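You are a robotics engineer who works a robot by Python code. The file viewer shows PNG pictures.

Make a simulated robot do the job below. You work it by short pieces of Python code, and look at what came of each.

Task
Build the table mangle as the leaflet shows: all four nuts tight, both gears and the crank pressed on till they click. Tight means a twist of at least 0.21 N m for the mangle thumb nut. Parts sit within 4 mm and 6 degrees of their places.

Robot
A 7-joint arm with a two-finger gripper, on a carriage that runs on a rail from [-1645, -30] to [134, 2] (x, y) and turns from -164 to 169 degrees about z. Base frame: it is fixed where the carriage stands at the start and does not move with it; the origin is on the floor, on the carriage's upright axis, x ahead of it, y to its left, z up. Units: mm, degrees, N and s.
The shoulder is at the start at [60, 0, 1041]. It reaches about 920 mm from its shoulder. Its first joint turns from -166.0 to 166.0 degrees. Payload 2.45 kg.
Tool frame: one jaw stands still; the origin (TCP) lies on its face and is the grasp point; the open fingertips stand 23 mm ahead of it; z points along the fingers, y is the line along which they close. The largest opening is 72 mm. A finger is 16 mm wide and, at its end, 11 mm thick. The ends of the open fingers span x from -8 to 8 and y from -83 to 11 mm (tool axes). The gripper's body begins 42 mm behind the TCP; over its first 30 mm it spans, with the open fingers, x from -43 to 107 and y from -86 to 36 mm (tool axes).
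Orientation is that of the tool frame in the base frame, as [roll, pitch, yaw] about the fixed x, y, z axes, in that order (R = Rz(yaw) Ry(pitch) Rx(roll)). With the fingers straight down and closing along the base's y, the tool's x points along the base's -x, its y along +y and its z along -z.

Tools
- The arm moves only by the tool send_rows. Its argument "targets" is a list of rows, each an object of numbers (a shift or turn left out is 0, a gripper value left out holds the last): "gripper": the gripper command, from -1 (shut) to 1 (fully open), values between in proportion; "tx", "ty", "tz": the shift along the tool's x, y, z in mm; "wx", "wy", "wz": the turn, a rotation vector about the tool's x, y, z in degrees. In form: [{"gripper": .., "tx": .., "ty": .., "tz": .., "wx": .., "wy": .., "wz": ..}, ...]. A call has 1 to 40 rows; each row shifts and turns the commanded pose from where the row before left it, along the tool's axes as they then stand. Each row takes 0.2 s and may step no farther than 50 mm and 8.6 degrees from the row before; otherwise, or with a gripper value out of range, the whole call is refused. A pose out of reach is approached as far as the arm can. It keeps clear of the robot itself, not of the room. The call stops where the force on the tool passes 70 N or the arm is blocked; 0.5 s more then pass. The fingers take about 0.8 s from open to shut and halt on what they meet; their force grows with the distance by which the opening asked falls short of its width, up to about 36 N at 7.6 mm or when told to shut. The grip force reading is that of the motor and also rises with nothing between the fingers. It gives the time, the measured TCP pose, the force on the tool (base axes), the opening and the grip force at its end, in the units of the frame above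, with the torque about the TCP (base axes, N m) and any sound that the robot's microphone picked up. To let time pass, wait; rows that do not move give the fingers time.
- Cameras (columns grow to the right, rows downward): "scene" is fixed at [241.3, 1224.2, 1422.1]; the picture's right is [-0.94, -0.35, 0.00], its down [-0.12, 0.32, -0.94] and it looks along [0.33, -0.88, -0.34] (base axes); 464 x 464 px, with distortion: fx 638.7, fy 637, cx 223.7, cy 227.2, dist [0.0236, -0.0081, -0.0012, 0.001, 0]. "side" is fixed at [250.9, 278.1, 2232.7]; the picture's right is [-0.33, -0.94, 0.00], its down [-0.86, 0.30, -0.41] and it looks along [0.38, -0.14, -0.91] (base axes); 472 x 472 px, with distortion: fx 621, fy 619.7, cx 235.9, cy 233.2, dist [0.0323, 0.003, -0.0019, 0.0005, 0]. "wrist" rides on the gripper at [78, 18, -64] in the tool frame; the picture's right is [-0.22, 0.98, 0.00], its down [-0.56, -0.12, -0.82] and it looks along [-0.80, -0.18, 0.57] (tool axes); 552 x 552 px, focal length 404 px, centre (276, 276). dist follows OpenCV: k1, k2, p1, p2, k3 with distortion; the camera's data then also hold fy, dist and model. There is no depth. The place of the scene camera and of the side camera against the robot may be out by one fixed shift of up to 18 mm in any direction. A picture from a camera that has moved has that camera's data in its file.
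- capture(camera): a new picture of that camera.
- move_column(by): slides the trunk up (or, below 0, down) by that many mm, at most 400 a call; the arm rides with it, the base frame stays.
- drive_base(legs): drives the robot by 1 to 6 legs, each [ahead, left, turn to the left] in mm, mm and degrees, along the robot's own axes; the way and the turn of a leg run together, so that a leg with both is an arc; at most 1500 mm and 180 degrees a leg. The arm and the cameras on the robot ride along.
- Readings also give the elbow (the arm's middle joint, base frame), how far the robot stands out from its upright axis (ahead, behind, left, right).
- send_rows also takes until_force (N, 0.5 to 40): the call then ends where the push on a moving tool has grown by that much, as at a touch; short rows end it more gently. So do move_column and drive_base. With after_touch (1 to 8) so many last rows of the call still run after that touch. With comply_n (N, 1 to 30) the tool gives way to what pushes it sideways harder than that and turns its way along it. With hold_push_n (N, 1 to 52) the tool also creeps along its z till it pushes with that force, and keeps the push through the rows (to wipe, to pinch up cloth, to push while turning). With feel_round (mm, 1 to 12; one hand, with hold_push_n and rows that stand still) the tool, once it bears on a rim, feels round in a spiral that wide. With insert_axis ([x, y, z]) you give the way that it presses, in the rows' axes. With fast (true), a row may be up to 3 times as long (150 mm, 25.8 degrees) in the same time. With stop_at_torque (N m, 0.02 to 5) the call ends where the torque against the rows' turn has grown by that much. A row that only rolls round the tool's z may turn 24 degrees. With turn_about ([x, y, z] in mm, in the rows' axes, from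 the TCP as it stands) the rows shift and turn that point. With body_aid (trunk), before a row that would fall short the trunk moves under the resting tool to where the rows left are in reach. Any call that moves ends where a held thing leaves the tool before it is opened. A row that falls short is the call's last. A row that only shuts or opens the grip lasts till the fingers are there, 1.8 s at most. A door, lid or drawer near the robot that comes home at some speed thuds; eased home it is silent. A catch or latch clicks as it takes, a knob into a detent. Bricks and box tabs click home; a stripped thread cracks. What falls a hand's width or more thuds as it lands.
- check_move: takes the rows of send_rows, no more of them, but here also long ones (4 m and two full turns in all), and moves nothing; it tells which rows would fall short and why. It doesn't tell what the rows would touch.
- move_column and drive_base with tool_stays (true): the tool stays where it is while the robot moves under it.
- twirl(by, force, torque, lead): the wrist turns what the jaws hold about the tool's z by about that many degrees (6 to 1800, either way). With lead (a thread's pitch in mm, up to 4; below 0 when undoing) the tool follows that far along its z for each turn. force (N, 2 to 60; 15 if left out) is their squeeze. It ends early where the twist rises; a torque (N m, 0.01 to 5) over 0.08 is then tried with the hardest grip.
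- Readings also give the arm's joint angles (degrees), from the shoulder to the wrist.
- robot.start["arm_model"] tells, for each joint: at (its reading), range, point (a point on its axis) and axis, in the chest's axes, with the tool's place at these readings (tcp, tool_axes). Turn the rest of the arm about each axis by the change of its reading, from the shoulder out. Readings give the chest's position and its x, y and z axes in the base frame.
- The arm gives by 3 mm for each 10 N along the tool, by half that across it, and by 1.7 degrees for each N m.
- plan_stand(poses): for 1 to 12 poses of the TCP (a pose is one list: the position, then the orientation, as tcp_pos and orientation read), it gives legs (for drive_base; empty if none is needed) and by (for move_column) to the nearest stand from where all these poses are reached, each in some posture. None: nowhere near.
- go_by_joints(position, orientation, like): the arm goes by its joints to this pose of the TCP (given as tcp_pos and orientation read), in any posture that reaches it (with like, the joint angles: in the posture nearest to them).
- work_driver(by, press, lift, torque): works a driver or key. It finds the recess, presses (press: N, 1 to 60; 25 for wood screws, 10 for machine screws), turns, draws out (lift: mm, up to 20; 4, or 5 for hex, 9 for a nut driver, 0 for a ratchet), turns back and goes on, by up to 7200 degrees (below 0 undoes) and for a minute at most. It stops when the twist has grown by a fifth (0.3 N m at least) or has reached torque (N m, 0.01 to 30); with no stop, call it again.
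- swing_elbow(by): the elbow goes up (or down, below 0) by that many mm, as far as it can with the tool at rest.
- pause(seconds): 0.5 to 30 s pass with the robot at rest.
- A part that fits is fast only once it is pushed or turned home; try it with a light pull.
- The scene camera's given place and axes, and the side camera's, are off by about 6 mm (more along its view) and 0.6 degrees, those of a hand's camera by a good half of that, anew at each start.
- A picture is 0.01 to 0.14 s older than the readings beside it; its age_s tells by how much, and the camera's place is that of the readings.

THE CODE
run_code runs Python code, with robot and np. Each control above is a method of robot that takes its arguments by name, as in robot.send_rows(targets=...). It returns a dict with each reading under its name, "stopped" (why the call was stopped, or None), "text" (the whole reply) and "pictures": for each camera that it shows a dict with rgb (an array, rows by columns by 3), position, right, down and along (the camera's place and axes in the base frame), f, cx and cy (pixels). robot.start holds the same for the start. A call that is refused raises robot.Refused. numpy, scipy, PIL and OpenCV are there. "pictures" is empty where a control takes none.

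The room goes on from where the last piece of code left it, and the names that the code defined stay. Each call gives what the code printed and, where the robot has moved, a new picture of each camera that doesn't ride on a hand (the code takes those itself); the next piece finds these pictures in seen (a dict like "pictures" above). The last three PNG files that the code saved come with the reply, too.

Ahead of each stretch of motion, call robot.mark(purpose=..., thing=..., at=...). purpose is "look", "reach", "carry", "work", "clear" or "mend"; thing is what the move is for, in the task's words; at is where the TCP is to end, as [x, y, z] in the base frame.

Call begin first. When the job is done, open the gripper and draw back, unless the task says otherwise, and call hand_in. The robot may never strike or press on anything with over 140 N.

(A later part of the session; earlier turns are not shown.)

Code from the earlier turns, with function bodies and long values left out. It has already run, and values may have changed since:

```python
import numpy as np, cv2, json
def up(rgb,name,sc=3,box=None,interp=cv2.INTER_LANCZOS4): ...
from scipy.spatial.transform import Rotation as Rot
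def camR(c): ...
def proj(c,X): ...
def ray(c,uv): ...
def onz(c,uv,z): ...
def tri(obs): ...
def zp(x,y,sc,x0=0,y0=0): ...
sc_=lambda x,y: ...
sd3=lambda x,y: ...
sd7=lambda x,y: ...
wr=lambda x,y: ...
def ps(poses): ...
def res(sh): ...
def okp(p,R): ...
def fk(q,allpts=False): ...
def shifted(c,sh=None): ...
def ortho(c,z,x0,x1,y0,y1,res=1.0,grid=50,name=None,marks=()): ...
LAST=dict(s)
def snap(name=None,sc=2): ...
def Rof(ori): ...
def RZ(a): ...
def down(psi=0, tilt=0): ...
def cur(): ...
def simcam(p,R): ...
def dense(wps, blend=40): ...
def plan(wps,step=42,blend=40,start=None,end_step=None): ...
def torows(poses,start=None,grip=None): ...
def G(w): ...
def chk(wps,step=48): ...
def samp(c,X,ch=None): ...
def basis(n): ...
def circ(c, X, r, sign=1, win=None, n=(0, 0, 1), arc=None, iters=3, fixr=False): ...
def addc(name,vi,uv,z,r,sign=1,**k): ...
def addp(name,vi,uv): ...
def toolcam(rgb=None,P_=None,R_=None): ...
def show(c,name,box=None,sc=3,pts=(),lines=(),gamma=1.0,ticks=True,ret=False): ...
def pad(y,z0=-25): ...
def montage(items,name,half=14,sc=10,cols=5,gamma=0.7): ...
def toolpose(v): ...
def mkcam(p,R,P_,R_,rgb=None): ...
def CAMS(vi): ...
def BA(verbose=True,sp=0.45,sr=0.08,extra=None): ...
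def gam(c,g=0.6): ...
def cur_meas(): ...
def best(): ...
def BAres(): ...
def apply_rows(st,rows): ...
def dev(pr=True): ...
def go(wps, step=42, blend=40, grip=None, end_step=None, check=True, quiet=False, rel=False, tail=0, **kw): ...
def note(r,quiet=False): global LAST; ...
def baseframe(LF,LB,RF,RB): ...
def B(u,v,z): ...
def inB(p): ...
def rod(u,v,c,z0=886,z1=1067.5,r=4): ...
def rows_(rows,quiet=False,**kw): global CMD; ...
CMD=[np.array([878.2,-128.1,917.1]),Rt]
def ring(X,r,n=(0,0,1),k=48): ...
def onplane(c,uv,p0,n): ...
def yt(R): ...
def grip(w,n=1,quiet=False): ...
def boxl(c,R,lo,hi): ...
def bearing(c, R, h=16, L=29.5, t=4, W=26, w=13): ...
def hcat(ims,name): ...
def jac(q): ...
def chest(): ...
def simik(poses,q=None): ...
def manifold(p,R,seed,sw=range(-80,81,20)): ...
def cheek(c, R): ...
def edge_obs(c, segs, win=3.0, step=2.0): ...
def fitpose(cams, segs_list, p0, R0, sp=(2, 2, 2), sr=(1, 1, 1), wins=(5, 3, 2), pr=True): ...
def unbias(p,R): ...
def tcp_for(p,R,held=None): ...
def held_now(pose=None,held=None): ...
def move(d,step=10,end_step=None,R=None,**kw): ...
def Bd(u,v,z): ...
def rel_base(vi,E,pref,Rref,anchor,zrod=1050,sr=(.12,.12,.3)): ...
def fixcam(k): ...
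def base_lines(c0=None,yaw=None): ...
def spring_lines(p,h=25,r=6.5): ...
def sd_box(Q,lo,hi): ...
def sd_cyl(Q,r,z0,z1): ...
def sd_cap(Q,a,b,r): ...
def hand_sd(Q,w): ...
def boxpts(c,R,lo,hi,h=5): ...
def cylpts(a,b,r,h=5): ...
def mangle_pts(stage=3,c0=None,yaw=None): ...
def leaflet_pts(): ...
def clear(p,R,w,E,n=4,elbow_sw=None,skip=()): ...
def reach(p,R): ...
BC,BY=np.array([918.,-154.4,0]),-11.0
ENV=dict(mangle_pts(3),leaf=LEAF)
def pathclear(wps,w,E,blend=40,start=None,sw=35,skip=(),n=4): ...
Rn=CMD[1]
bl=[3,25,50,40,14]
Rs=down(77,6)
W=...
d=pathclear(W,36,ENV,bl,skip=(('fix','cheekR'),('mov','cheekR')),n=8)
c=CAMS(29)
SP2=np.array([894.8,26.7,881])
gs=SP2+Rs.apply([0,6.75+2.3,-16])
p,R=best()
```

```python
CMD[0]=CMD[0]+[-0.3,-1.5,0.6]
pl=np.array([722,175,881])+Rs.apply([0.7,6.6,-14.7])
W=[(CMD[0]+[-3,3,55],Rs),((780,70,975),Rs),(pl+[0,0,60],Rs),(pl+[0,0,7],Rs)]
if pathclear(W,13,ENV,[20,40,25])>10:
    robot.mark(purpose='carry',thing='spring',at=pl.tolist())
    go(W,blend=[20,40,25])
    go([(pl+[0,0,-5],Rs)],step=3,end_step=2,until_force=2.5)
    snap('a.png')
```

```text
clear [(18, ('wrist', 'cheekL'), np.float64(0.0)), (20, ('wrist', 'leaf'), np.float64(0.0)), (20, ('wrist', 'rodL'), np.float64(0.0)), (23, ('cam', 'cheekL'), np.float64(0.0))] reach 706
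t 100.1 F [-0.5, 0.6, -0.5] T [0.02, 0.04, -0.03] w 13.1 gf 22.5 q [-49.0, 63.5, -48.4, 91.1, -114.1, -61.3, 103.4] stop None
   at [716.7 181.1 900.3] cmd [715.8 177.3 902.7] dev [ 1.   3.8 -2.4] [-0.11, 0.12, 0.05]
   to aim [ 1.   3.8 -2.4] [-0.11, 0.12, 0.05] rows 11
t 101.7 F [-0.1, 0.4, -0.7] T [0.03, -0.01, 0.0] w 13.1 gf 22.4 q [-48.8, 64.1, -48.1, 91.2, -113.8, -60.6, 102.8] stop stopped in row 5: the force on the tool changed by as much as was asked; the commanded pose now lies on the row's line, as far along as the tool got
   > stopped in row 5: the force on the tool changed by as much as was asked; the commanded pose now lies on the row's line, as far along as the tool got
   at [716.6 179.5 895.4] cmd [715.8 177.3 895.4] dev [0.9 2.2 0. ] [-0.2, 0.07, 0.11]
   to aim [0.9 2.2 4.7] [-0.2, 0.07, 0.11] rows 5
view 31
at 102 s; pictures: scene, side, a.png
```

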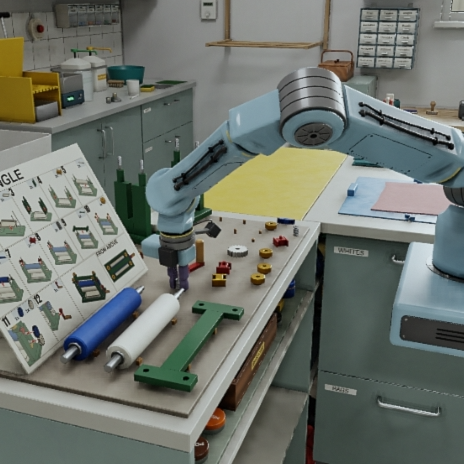

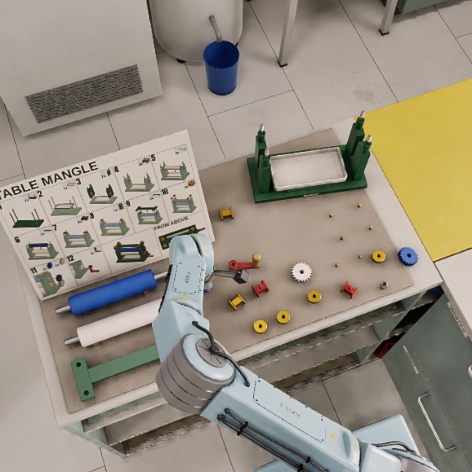

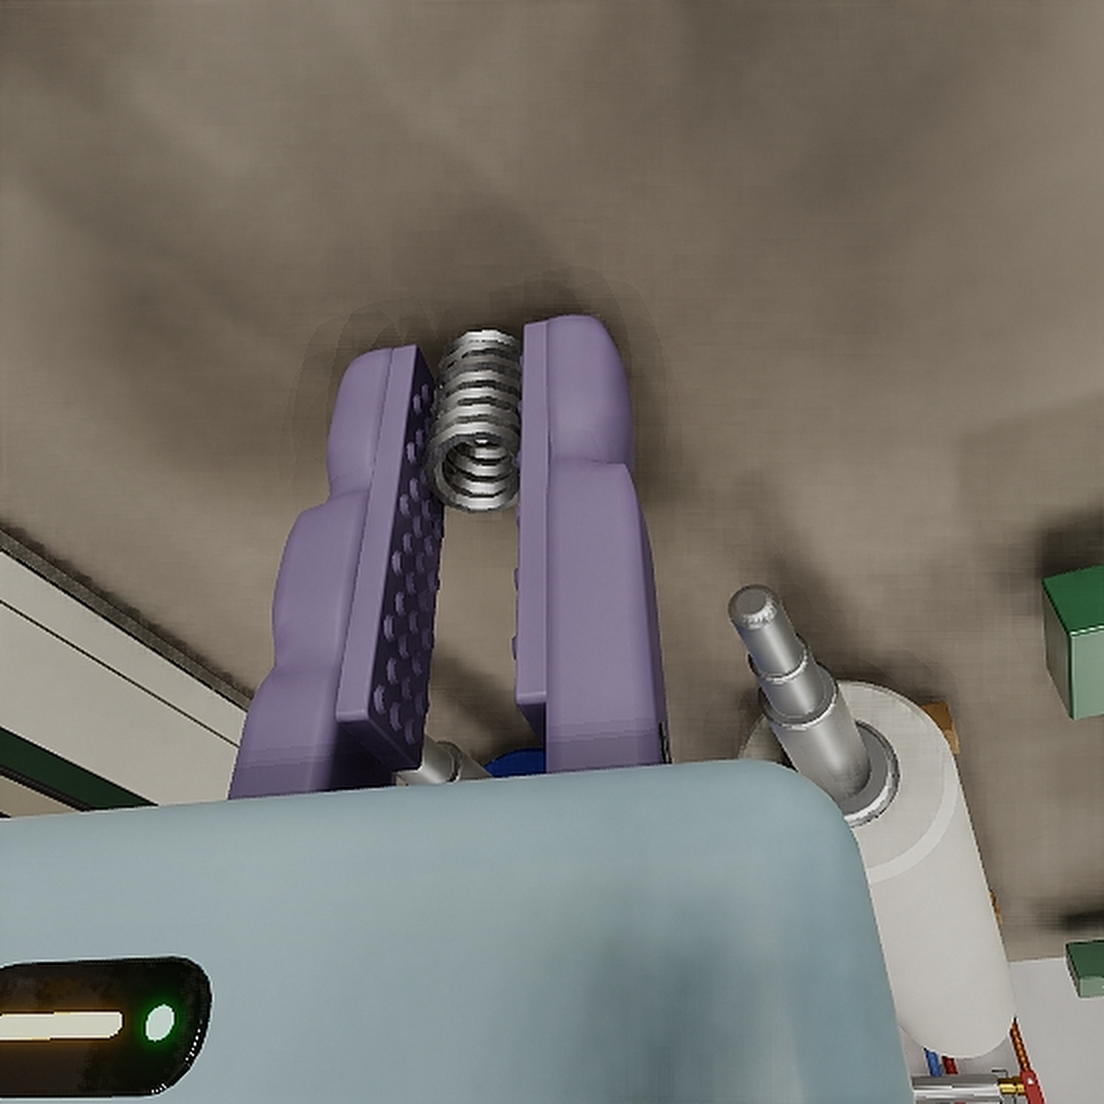

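```python
CMD[0]=CMD[0]+[0.3,1,0]
robot.mark(purpose='clear',thing='spring',at=(CMD[0]+[0,0,60]).tolist())
grip(26)
Y2=np.array([876.5,71,877]); Ry=down(85); gy=Y2+Ry.apply([10,13+3,-19])
W=[(CMD[0]+Rs.apply([0,3,-3]),Rs),(CMD[0]+Rs.apply([0,4,-75]),Rs),((790,75,975),down(84,2)),(gy+[0,0,65],Ry),(gy+[0,0,33],Ry)]
bl=[2,25,40,15]
print(gy,clear(gy,Ry,40,ENV,elbow_sw=-50))
if pathclear(W,40,ENV,bl,sw=-50)>10:
    robot.mark(purpose='reach',thing='yellow bearing',at=gy.tolist())
    go(W,blend=bl); snap('a.png')
```

```text
t 102.2 F [-0.8, 1.1, 0.1] T [0.02, 0.0, 0.02] w 26.3 gf 0.1 q [-48.7, 64.1, -48.1, 91.2, -113.8, -60.6, 102.6] stop None
   > mean force: [-0.21, -0.14, -0.02]
   at [717.5 178.4 895.4] cmd [716.1 178.3 895.4] dev [1.5 0.1 0.1] [-0.19, 0.05, 0.1]
[859.7  62.4 896. ] [(14, 'black', 'leaf'), (20, 'wrist', 'leaf'), (21, 'flange', 'leaf'), (32, 'body', 'leaf')]
   clear [(16, ('black', 'leaf'), np.float64(1.0)), (29, ('body', 'leaf'), np.float64(0.67)), (29, ('flange', 'leaf'), np.float64(1.0)), (31, ('wrist', 'leaf'), np.float64(1.0))] reach 676
t 104.8 F [0.3, -0.4, -0.1] T [0.01, 0.01, 0.01] w 26.3 gf 0.0 q [-22.7, 70.3, -44.2, 58.3, -112.2, -78.8, 99.8] stop None
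   at [861.7  59.5 928.5] cmd [859.7  62.4 929. ] dev [ 2.  -2.9 -0.5] [-0.15, 0.12, -0.0]
   to aim [ 2.  -2.9 -0.5] [-0.15, 0.12, -0.0] rows 10
view 32
at 105 s; pictures: scene, side, a.png
```

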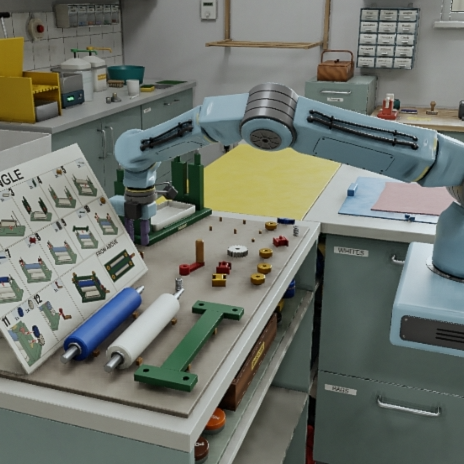

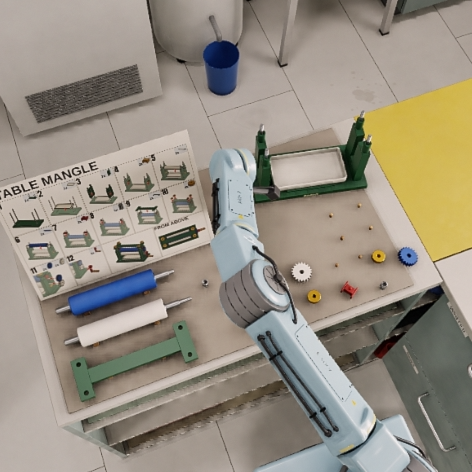

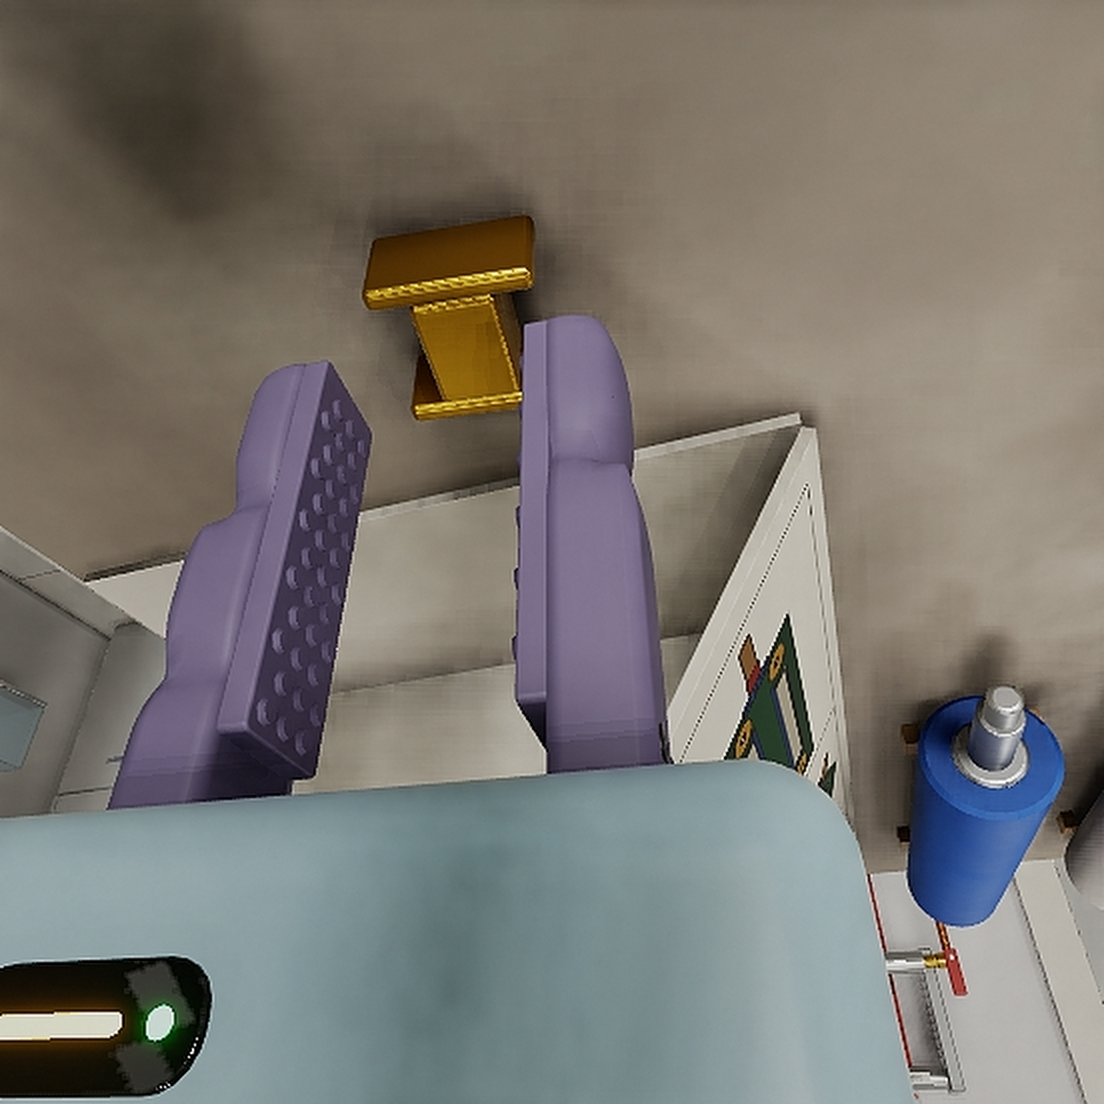

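```python
addp('leaffr',32,wr(808,485)); addp('brR',32,wr(1004,699)); addp('wrR',31,wr(751,604))
BAres(); c=CAMS(32)
for z in (869.5,884.5): print(z,[onz(c,wr(*uv),z).round(1).tolist() for uv in [(372,240),(531,214),(363,298),(532,277),(413,413)]])
for uv in [(798,413),(636,447),(360,513),(86,578)]: print('leaflet foot',onz(c,wr(*uv),869.5))
a=show(c,None,(170,95,280,220),8,lines=bearing([876.5,71,869.5],RZ(85),h=15),gamma=0.7,ret=True)
b=show(CAMS(30),None,(310,210,410,335),8,lines=bearing([876.5,71,869.5],RZ(85),h=15),gamma=0.7,ret=True); hcat([a,b],'a.png')
```

```text
cost 163.7 dof 239 mount [-1.81, 2.04, 0.67, -0.24, -0.18, -0.13] sd [0.19, 0.22, 0.44, 0.05, 0.05, 0.04] fing [-0.31, -0.12, 0.73, 1.04]
0 rms 0.20 [-0.05, 0.35, -0.25, 0.01, 0.04, 0.03] []
1 rms 0.21 [0.55, 0.25, -0.15, -0.0, -0.02, 0.04] []
2 rms 0.30 [-0.39, -0.55, 0.37, -0.06, 0.0, -0.02] []
3 rms 0.24 [0.11, 0.46, 0.4, 0.02, 0.0, -0.02] []
4 rms 0.28 [0.62, 0.45, -0.11, 0.02, -0.05, -0.0] []
5 rms 0.20 [0.27, -0.6, 0.04, 0.01, -0.0, -0.04] []
6 rms 0.06 [-0.18, -0.1, -0.04, 0.0, 0.0, 0.03] []
7 rms 0.08 [-0.09, -0.1, -0.1, -0.01, 0.0, 0.03] []
9 rms 0.17 [-0.03, -0.68, -0.01, 0.08, -0.02, -0.03] []
11 rms 0.27 [-0.27, 0.07, 0.1, 0.0, -0.01, 0.01] []
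12 rms 0.31 [-0.27, -0.11, -0.22, -0.06, -0.01, 0.09] []
15 rms 0.25 [0.6, -0.21, 0.32, -0.02, 0.0, -0.03] []
16 rms 0.13 [-0.21, -0.06, -0.12, 0.02, -0.01, 0.04] []
18 rms 0.11 [0.1, 0.25, -0.01, 0.04, -0.02, -0.05] []
19 rms 0.13 [0.04, 0.18, -0.03, 0.03, -0.01, -0.02] []
20 rms 0.18 [-0.21, 0.25, 0.09, 0.03, 0.04, -0.04] []
22 rms 0.10 [-0.2, -0.02, -0.32, 0.0, -0.01, -0.03] []
29 rms 0.18 [-0.09, 0.4, 0.53, 0.04, 0.02, -0.01] []
31 rms 0.07 [-0.38, -0.06, -0.16, -0.0, -0.0, 0.01] []
32 rms 0.13 [0.04, -0.17, -0.32, -0.03, -0.02, 0.02] []
S rms 0.39  [('hub', [1.6, -0.0]), ('matFR', [-0.2, 1.2])]
D rms 0.28  []
F rms 0.21  
869.5 [[889.1, 54.3, 869.5], [861.8, 57.9, 869.5], [896.3, 64.4, 869.5], [865.5, 69.5, 869.5], [900.4, 93.9, 869.5]]
884.5 [[882.6, 45.8, 884.5], [858.6, 49.0, 884.5], [888.9, 54.7, 884.5], [861.9, 59.2, 884.5], [892.5, 80.6, 884.5]]
leaflet foot [822.5 118.8 869.5]
leaflet foot [857.6 118.7 869.5]
leaflet foot [927.8 121.2 869.5]
leaflet foot [1013.5  124.1  869.5]
at 105 s; pictures: a.png
```

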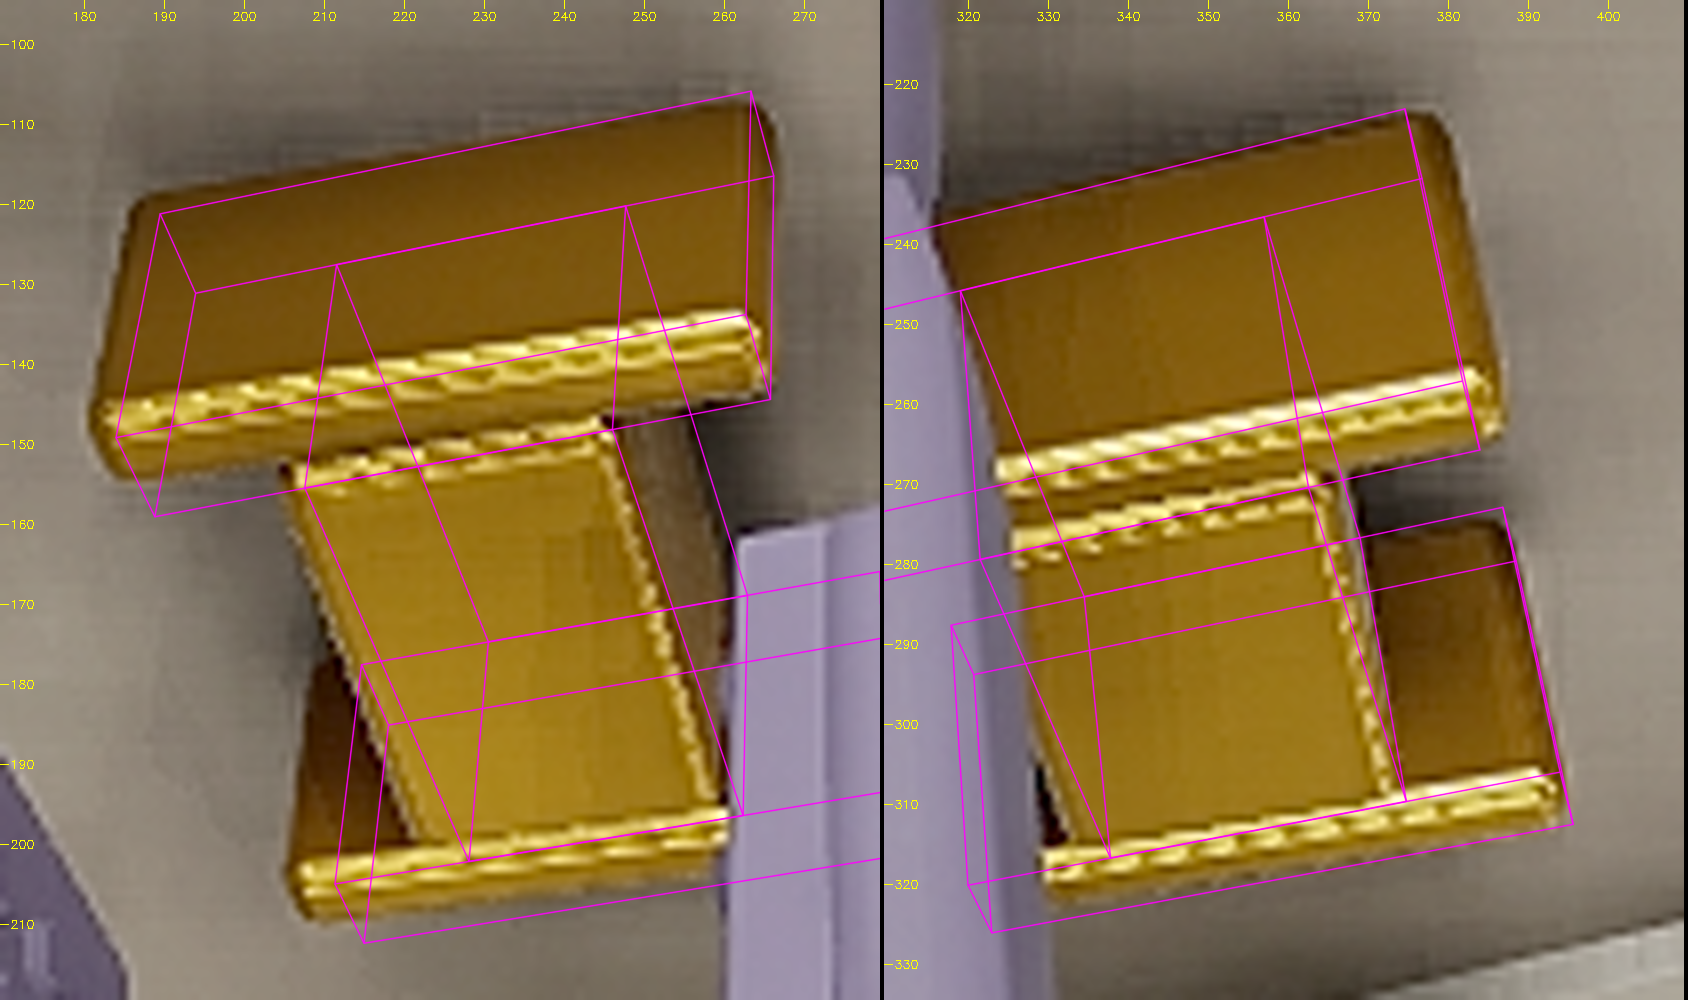

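```python
Ry=down(82.5); gy=np.array([875.3,58.3,896])+Ry.apply([0,16.5,0])
go([(gy,Ry)],step=14,rel=True,grip=G(40))
grip(0); snap('a.png')
if 24<LAST['width']<31:
    zg=best()[0][2]
    Rp=down(88); pl=np.array([650,172,zg])+Rp.apply([0,14,0])
    W=[(CMD[0]+[-2,0,60],Ry),((770,70,975),Ry),(pl+[10,-10,60],Rp),(pl+[0,0,7],Rp)]; bl=[20,40,25]
    if pathclear(W,28,ENV,bl,sw=-50)>10:
        robot.mark(purpose='carry',thing='yellow bearing',at=pl.tolist())
        go(W,blend=bl); go([(pl+[0,0,-5],Rp)],step=3,end_step=2,until_force=2.5); snap('b.png')
```

```text
t 106.0 F [-0.2, 0.7, -1.0] T [-0.04, 0.0, -0.02] w 40.6 gf 0.0 q [-23.4, 72.7, -44.1, 59.7, -111.3, -75.3, 99.7] stop None
   at [857.3  63.8 895.6] cmd [857.   63.5 896.5] dev [ 0.3  0.3 -1. ] [-0.27, 0.21, 0.3]
   to aim [-1.6  3.3 -0.4] [-0.13, 0.09, 0.31] rows 3
t 106.8 F [0.8, -0.4, 0.1] T [0.01, -0.03, -0.03] w 26.9 gf 35.6 q [-23.4, 72.7, -44.2, 59.7, -111.3, -75.2, 100.1] stop None
   > mean force: [-0.03, -0.05, 0.35]
   at [857.7  63.5 896.6] cmd [857.   63.5 896.5] dev [0.6 0.1 0.1] [-0.23, 0.12, -0.27]
view 33
   clear [(13, ('black', 'leaf'), np.float64(0.0)), (21, ('flange', 'leaf'), np.float64(0.0)), (21, ('wrist', 'leaf'), np.float64(0.0)), (31, ('body', 'leaf'), np.float64(0.0))] reach 673
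t 109.6 F [-0.5, -1.1, -0.9] T [-0.01, 0.0, -0.01] w 26.9 gf 35.4 q [-52.0, 54.3, -44.4, 111.2, -108.1, -48.0, 74.8] stop None
   at [637.  172.6 904.7] cmd [636.  172.5 903.6] dev [1.  0.1 1.1] [-0.17, 0.09, 0.08]
   to aim [1.  0.1 1.1] [-0.17, 0.09, 0.08] rows 11
t 111.2 F [-0.1, -0.7, 0.4] T [-0.03, 0.01, -0.01] w 26.9 gf 36.0 q [-51.6, 55.2, -43.6, 111.2, -107.2, -47.0, 73.8] stop stopped in row 5: the force on the tool changed by as much as was asked; the commanded pose now lies on the row's line, as far along as the tool got
   > stopped in row 5: the force on the tool changed by as much as was asked; the commanded pose now lies on the row's line, as far along as the tool got
   at [636.  172.9 895.2] cmd [636.  172.5 895.2] dev [ 0.   0.4 -0. ] [-0.13, 0.02, 0.06]
   to aim [0.  0.4 3.6] [-0.13, 0.02, 0.06] rows 5
view 34
at 111 s; pictures: scene, side, a.png, b.png
```

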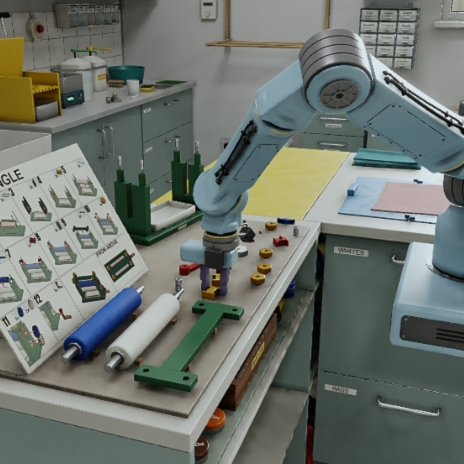

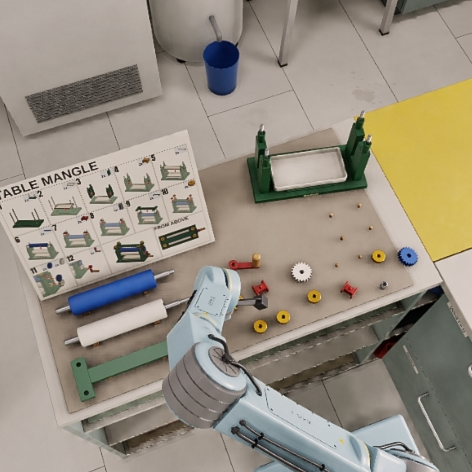

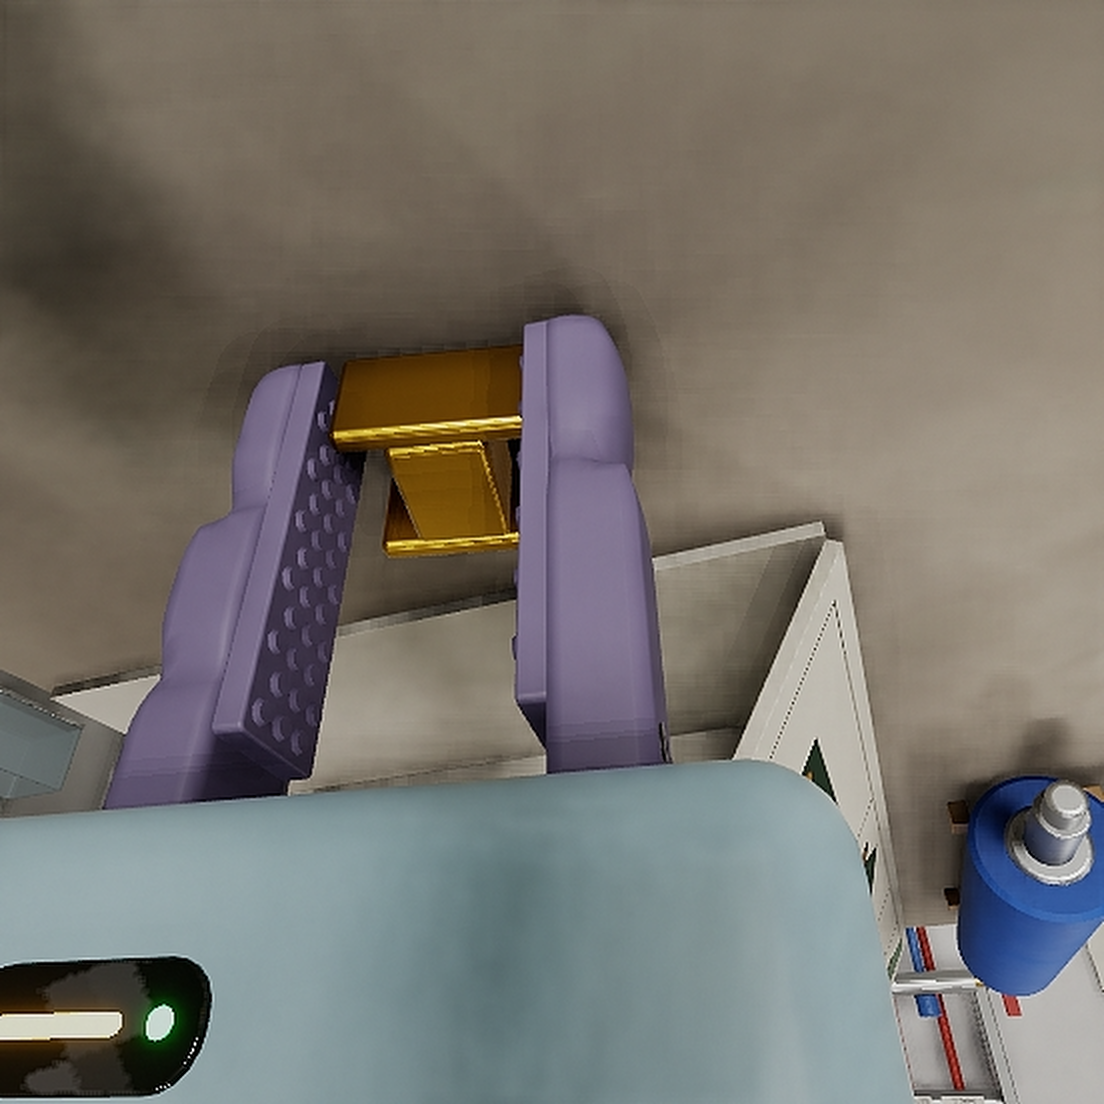

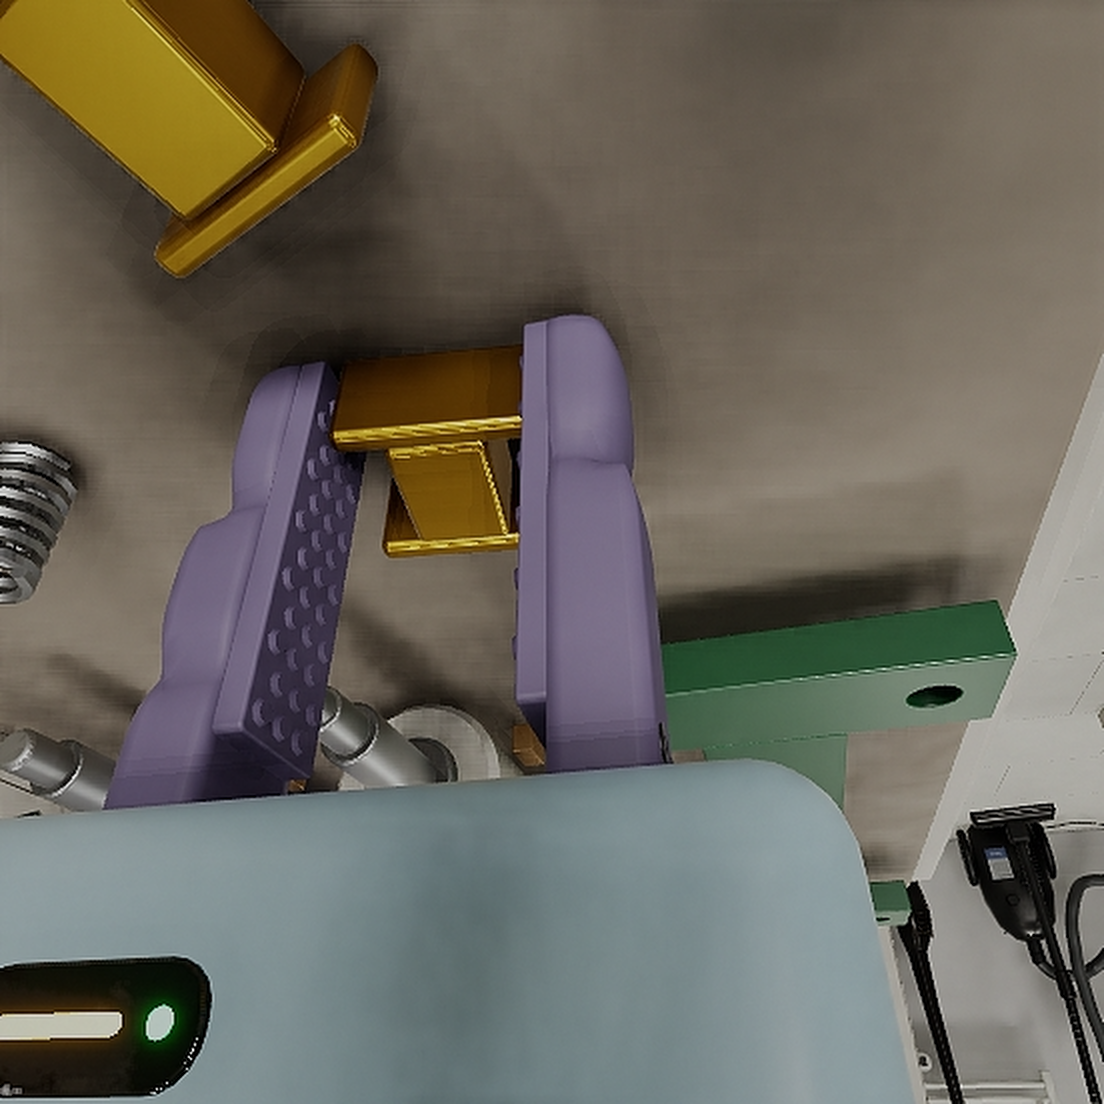

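```python
robot.mark(purpose='clear',thing='yellow bearing',at=(CMD[0]+[0,0,60]).tolist())
grip(36)
Rk=down(88); H=np.array([732,49,0]); gk=H+Rk.apply([0,12.5,0])+[0,0,929]
robot.mark(purpose='reach',thing='crank',at=gk.tolist())
go([(CMD[0]+Rp.apply([0,2,-3]),Rp),(CMD[0]+Rp.apply([0,3,-70]),Rp),(gk+[0,3,48],Rk),(gk+[0,0,30],Rk)],blend=[2,25,14],step=36); snap('a.png')
c=CAMS(-1); print(circ(c,[732,49,930],6.3,0,win=2.5))
```

```text
t 111.8 F [-1.0, -0.8, 0.0] T [0.0, 0.01, -0.01] w 35.9 gf 0.1 q [-51.6, 55.2, -43.6, 111.2, -107.2, -47.0, 73.8] stop None
   > mean force: [0.08, 0.05, 0.3]
   at [635.9 172.9 895.2] cmd [636.  172.5 895.2] dev [-0.1  0.4  0. ] [-0.13, 0.02, 0.06]
t 114.1 F [-0.8, 0.0, -0.3] T [0.01, 0.03, 0.0] w 35.9 gf 0.0 q [-36.3, 53.5, -48.7, 99.5, -113.6, -60.3, 73.4] stop None
   at [718.4  51.3 959.6] cmd [719.5  49.4 959. ] dev [-1.1  1.8  0.6] [-0.13, 0.07, 0.09]
   to aim [-1.1  1.8  0.6] [-0.13, 0.07, 0.09] rows 9
view 35
(array([730. ,  50.2, 930. ]), np.float64(6.0690818223564795), 0.1153276720590668)
at 114 s; pictures: scene, side, a.png
```

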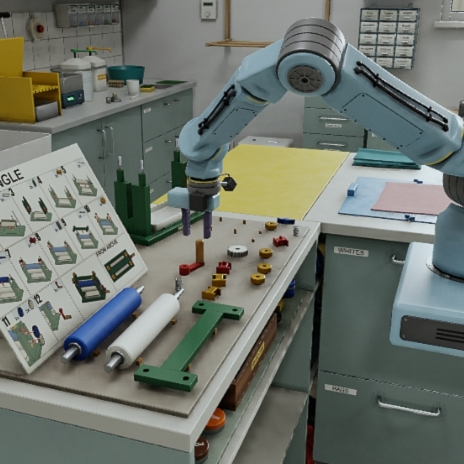

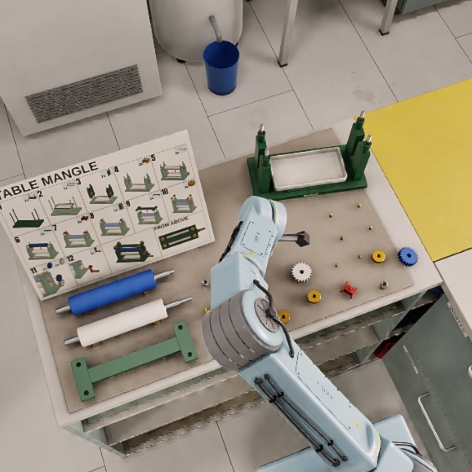

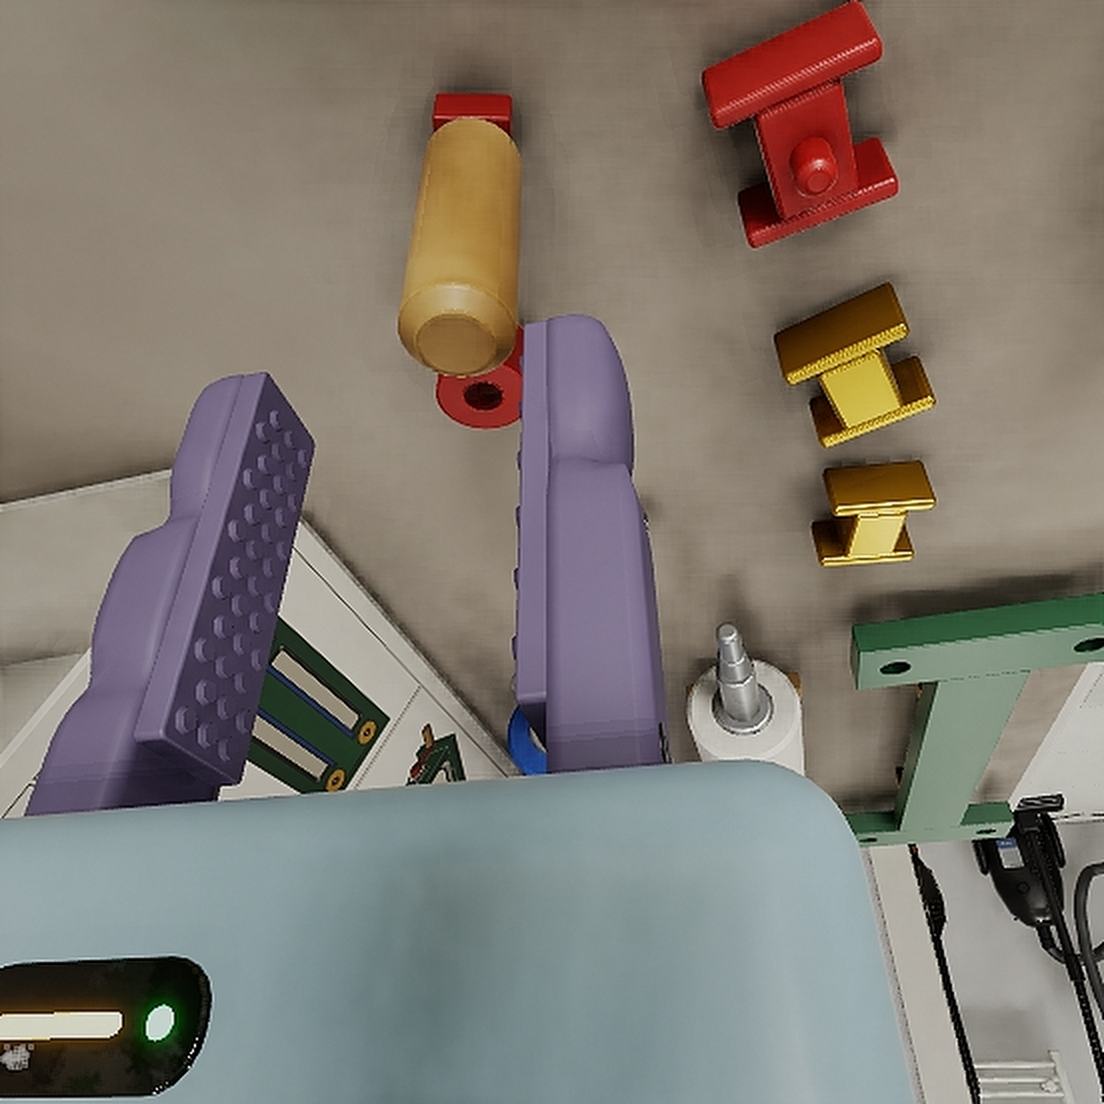

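```python
gk=np.array([730,50.2,929])+Rk.apply([0,11.3,0])
go([(gk,Rk)],step=16)
grip(0)
if 14<LAST['width']<19:
    zg=best()[0][2]; Rp=down(92); pl=np.array([586,152,zg])+Rp.apply([0,8.3,0])
    robot.mark(purpose='carry',thing='crank',at=pl.tolist())
    go([(CMD[0]+[0,0,42],Rk),(pl+[0,0,42],Rp),(pl+[0,0,7],Rp)],blend=[16,16],step=36)
    go([(pl+[0,0,-5],Rp)],step=3,end_step=2,until_force=3); snap('a.png')
```

```text
t 115.1 F [0.3, -0.8, -0.3] T [0.01, -0.01, -0.01] w 35.9 gf 0.1 q [-35.1, 56.5, -46.6, 99.7, -111.5, -57.0, 70.4] stop None
   at [718.6  50.7 927. ] cmd [718.7  50.6 929. ] dev [-0.1  0.1 -2. ] [-0.09, 0.04, 0.01]
   to aim [-0.1  0.1 -2. ] [-0.09, 0.04, 0.01] rows 3
t 115.9 F [0.7, 0.2, -0.3] T [0.01, 0.02, 0.01] w 16.4 gf 35.7 q [-35.1, 56.5, -46.6, 99.7, -111.4, -57.0, 70.4] stop None
   > mean force: [0.17, -0.14, 0.16]
   at [718.5  50.7 927. ] cmd [718.7  50.6 929. ] dev [-0.2  0.1 -2. ] [-0.08, 0.03, -0.0]
t 118.3 F [-0.2, -0.4, -0.6] T [-0.02, 0.02, -0.01] w 16.4 gf 36.4 q [-55.4, 46.2, -45.3, 123.6, -108.8, -42.3, 64.6] stop None
   at [579.1 153.8 931.9] cmd [577.7 151.7 934. ] dev [ 1.4  2.  -2.1] [0.1, 0.06, -0.0]
   to aim [ 1.4  2.  -2.1] [0.1, 0.06, -0.0] rows 9
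t 119.8 F [0.2, -0.2, 0.0] T [-0.02, 0.03, 0.01] w 16.4 gf 36.1 q [-54.8, 46.7, -44.6, 123.8, -107.9, -41.5, 63.4] stop stopped in row 5: the force on the tool changed by as much as was asked; the commanded pose now lies on the row's line, as far along as the tool got
   > stopped in row 5: the force on the tool changed by as much as was asked; the commanded pose now lies on the row's line, as far along as the tool got
   at [577.7 153.3 925.9] cmd [577.7 151.7 925.9] dev [-0.   1.6  0. ] [0.1, 0.08, 0.04]
   to aim [-0.   1.6  3.9] [0.1, 0.08, 0.04] rows 5
view 36
at 120 s; pictures: scene, side, a.png
```

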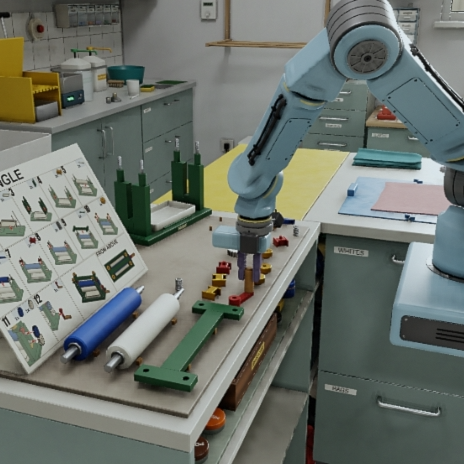

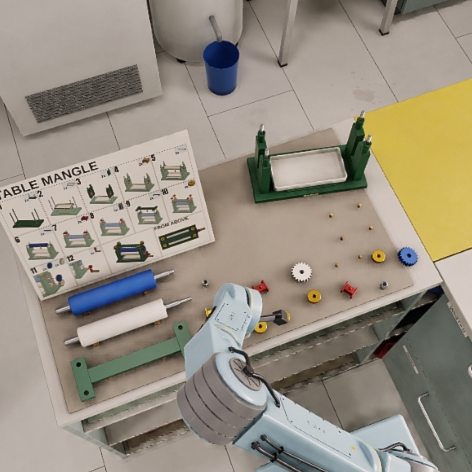

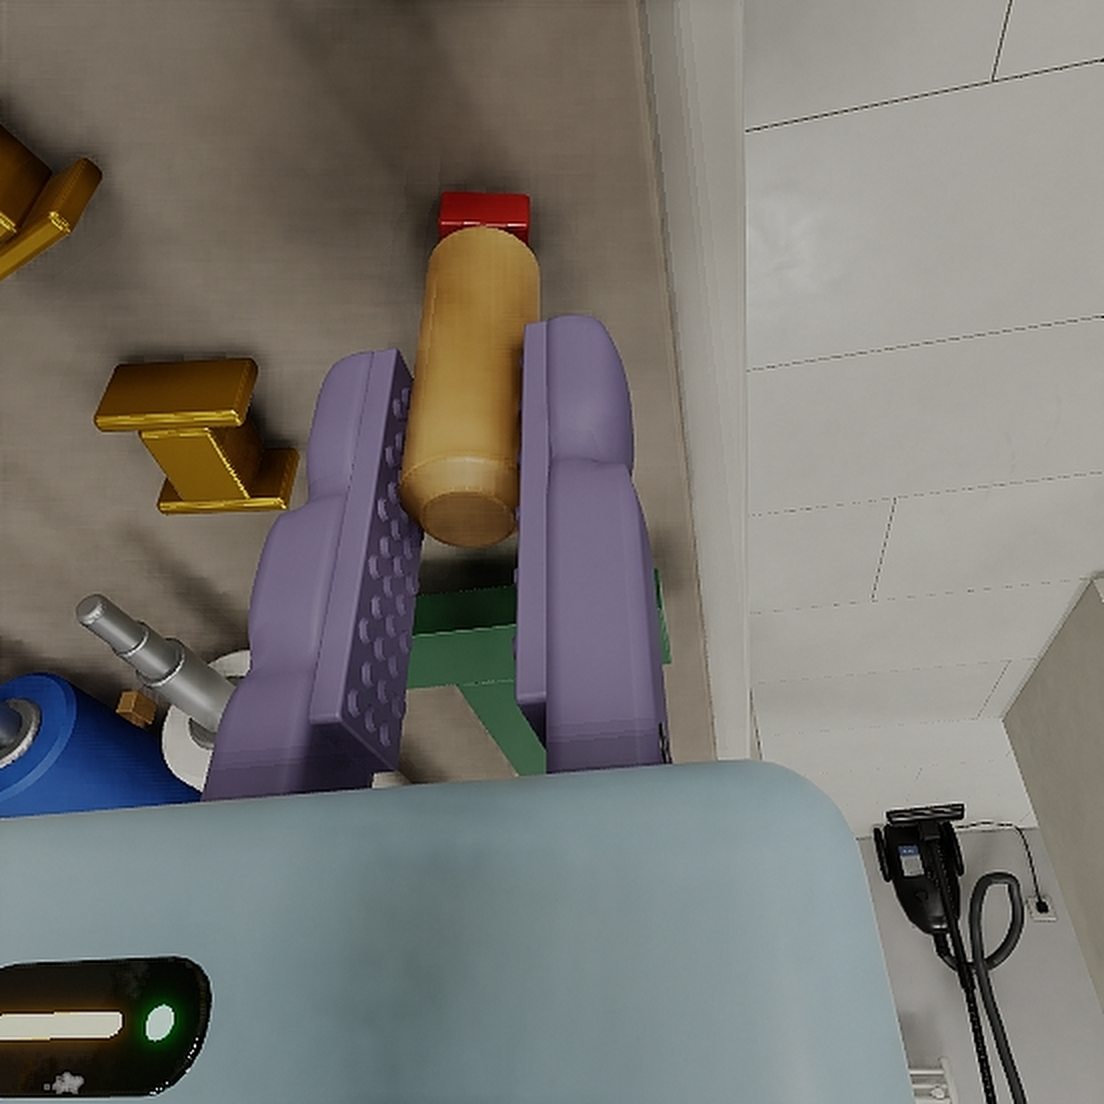

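```python
from scipy.optimize import minimize
PEGS=np.array([[790,-165.7],[725.5,-167],[791.8,-241],[727,-242]])
def pose_pt(s_,v,u): 
    a=np.radians(s_[2]); return np.array([s_[0]+v*np.cos(a)-u*np.sin(a),s_[1]+v*np.sin(a)+u*np.cos(a)])
def gap(s_,P_,r=0):
    a=np.radians(s_[2]); d=np.array(P_)-s_[:2]; v=d[0]*np.cos(a)+d[1]*np.sin(a); u=-d[0]*np.sin(a)+d[1]*np.cos(a)
    q=np.array([abs(v)-61.5,abs(u)-138.3]); return np.linalg.norm(np.maximum(q,0))+min(q.max(),0)-r
def leafgap(s_):
    g=[gap(s_,(x,118.5+(x-822)*0.025)) for x in np.arange(818,1000,4)]; return min(g)
def drag(s0,hook,path,corner=True,pr=True):
    s_=np.array(s0,float); sup=[(v,u) for v in(-61,61) for u in(-138,138)] if corner else [(v,u) for v in(-41,0,41) for u in(-110,-55,0,55,110)]
    cur_=pose_pt(s_,*hook)
    for tgt in path:
        n=int(np.linalg.norm(np.array(tgt)-cur_)/2)+1; a0=cur_.copy(); F=0
        for k in range(1,n+1):
            h=a0+(np.array(tgt)-a0)*k/n
            def mk(th): 
                t=np.array([0,0,th]); return np.r_[h-pose_pt(t,*hook),th]
            def cost(th):
                t=mk(th); return np.mean([np.linalg.norm(pose_pt(t,*p)-pose_pt(s_,*p)) for p in sup])+sum(30*max(0,-gap(t,P_,3)) for P_ in PEGS)
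            ths=s_[2]+np.linspace(-1.5,1.5,61); cs=[cost(t) for t in ths]; s_=mk(ths[int(np.argmin(cs))]); F=max(F,min(cs)/np.linalg.norm((np.array(tgt)-a0)/n))
        cur_=np.array(tgt,float)
        if pr: print(tgt,'base',s_,'F/muW %.2f'%F,'pegs',[round(gap(s_,P_,3),1) for P_ in PEGS[:3]],'leaf',round(leafgap(s_),1))
    return s_
s0=[918.5,-154.3,-11]; hk=(-34,80); print(pose_pt(np.array(s0),*hk))
for corner in (True,False):
    print(corner); s1=drag(s0,hk,[(870,-55),(840,-30),(828,10),(826,45),(824,57),(800,58),(780,58)],corner)
```

```text
[900.4 -69.3]
True
(870, -55) base [ 897.7 -137.4   -4.4] F/muW 0.88 pegs [np.float64(40.7), np.float64(104.9), np.float64(33.0)] leaf 113.8
(840, -30) base [ 873.9 -110.    -0. ] F/muW 0.96 pegs [np.float64(19.4), np.float64(83.9), np.float64(17.5)] leaf 90.1
(828, 10) base [860.5 -70.6  -1.1] F/muW 1.00 pegs [np.float64(4.1), np.float64(68.6), np.float64(30.6)] leaf 49.9
(826, 45) base [858.  -35.8  -1.4] F/muW 1.01 pegs [np.float64(0.2), np.float64(64.6), np.float64(65.5)] leaf 14.9
(824, 57) base [856.2 -23.7  -1.2] F/muW 1.03 pegs [np.float64(2.3), np.float64(63.5), np.float64(77.3)] leaf 3.0
(800, 58) base [840.1 -19.1   4.5] F/muW 0.79 pegs [np.float64(0.9), np.float64(61.2), np.float64(76.3)] leaf -3.1
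(780, 58) base [826.5 -15.4   9.4] F/muW 0.81 pegs [np.float64(1.1), np.float64(59.8), np.float64(76.2)] leaf -9.8
False
(870, -55) base [ 901.8 -135.9   -1.6] F/muW 0.83 pegs [np.float64(46.4), np.float64(110.8), np.float64(42.5)] leaf 115.0
(840, -30) base [ 880.6 -106.8    4.9] F/muW 0.95 pegs [np.float64(30.8), np.float64(95.2), np.float64(35.4)] leaf 85.0
(828, 10) base [865.  -68.7   2.2] F/muW 0.99 pegs [np.float64(14.1), np.float64(78.6), np.float64(33.0)] leaf 49.1
(826, 45) base [858.  -35.8  -1.4] F/muW 1.01 pegs [np.float64(0.2), np.float64(64.6), np.float64(65.5)] leaf 14.9
(824, 57) base [856.  -23.8  -1.4] F/muW 1.03 pegs [np.float64(2.3), np.float64(62.8), np.float64(77.4)] leaf 2.9
(800, 58) base [842.3 -17.9   6.1] F/muW 0.71 pegs [np.float64(3.9), np.float64(67.5), np.float64(76.1)] leaf -5.4
(780, 58) base [830.1 -13.1  12.2] F/muW 0.74 pegs [np.float64(7.1), np.float64(70.1), np.float64(77.1)] leaf -13.2
at 120 s; pictures: none, as the robot has not moved
```

```python
robot.mark(purpose='clear',thing='crank',at=[590,140,1030])
grip(26)
go([(CMD[0]+Rp.apply([0,2,-3]),Rp),(CMD[0]+Rp.apply([0,3,-50]),Rp),((600,130,1040),Rp)],blend=[2,20],step=40,grip=G(26))
def hookR(yaw,lean=12): return down(yaw)*Rot.from_euler('x',-lean,degrees=True)
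Rh_=hookR(BY); print(Rh_.apply([0,0,1]))
pe=np.array([790,-75,1030.])
m=manifold(pe,Rh_,[20,40,20,90,-30,60,0],(10,25)); print({k:v[0].round() for k,v in m.items()})
qe=m[25][0]; qs=np.array(LAST['joint angles']); cp,cR=chest()
for t in np.linspace(0,1,9):
    p,R=fk(qs+t*(qe-qs)); p=cR@p+cp; R=Rot.from_matrix(cR@R); print(round(t,2),p,R.apply([0,0,1]).round(2),clear(p,R,26,ENV,n=1))
```

```text
t 120.3 F [0.4, -0.1, 0.2] T [0.03, -0.04, -0.01] w 26.3 gf 0.1 q [-54.8, 46.7, -44.6, 123.8, -107.9, -41.6, 63.4] stop None
   > mean force: [0.34, 0.02, 0.34]
   at [577.6 153.3 925.9] cmd [577.7 151.7 925.9] dev [-0.1  1.5 -0. ] [0.1, 0.13, 0.04]
t 122.1 F [0.1, -0.8, 0.0] T [0.0, 0.02, 0.0] w 26.3 gf 0.0 q [-60.0, 36.9, -57.9, 118.0, -122.2, -57.2, 80.2] stop None
   at [ 598.9  132.1 1041.9] cmd [ 600.  130. 1040.] dev [-1.1  2.1  1.9] [0.15, 0.04, 0.04]
   to aim [-1.1  2.1  1.9] [0.15, 0.04, 0.04] rows 5
[ 0.   0.2 -1. ]
{10: array([ 19.,  46.,  14.,  79., -15.,  65., -17.]), 25: array([ 29.,  50.,  33.,  79., -33.,  67.,  -5.])}
0.0 [ 597.3  132.2 1040.7] [-0.  0. -1.] [(222, 'body', 'leaf')]
0.12 [ 676.5  143.5 1021.9] [ 0.2  0.1 -1. ] [(154, 'mov', 'leaf')]
0.25 [ 747.5  132.1 1014.2] [ 0.5  0.1 -0.9] [(92, 'mov', 'leaf')]
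0.38 [ 802.6   97.5 1011.4] [ 0.6  0.  -0.8] [(58, 'mov', 'leaf')]
0.5 [ 835.1   46.8 1007.5] [ 0.6 -0.1 -0.8] [(48, 'mov', 'cheekL')]
0.62 [ 842.9   -6.6 1000.1] [ 0.6 -0.2 -0.8] [(20, 'mov', 'cheekL')]
0.75 [830.9 -48.2 993.5] [ 0.4 -0.2 -0.9] [(46, 'black', 'cheekL')]
0.88 [809.7 -69.6 998.8] [ 0.2 -0.1 -1. ] [(56, 'black', 'cheekL')]
1.0 [ 790.  -75. 1030.] [ 0.   0.2 -1. ] [(77, 'black', 'rodL')]
at 122 s; pictures: scene, side
```

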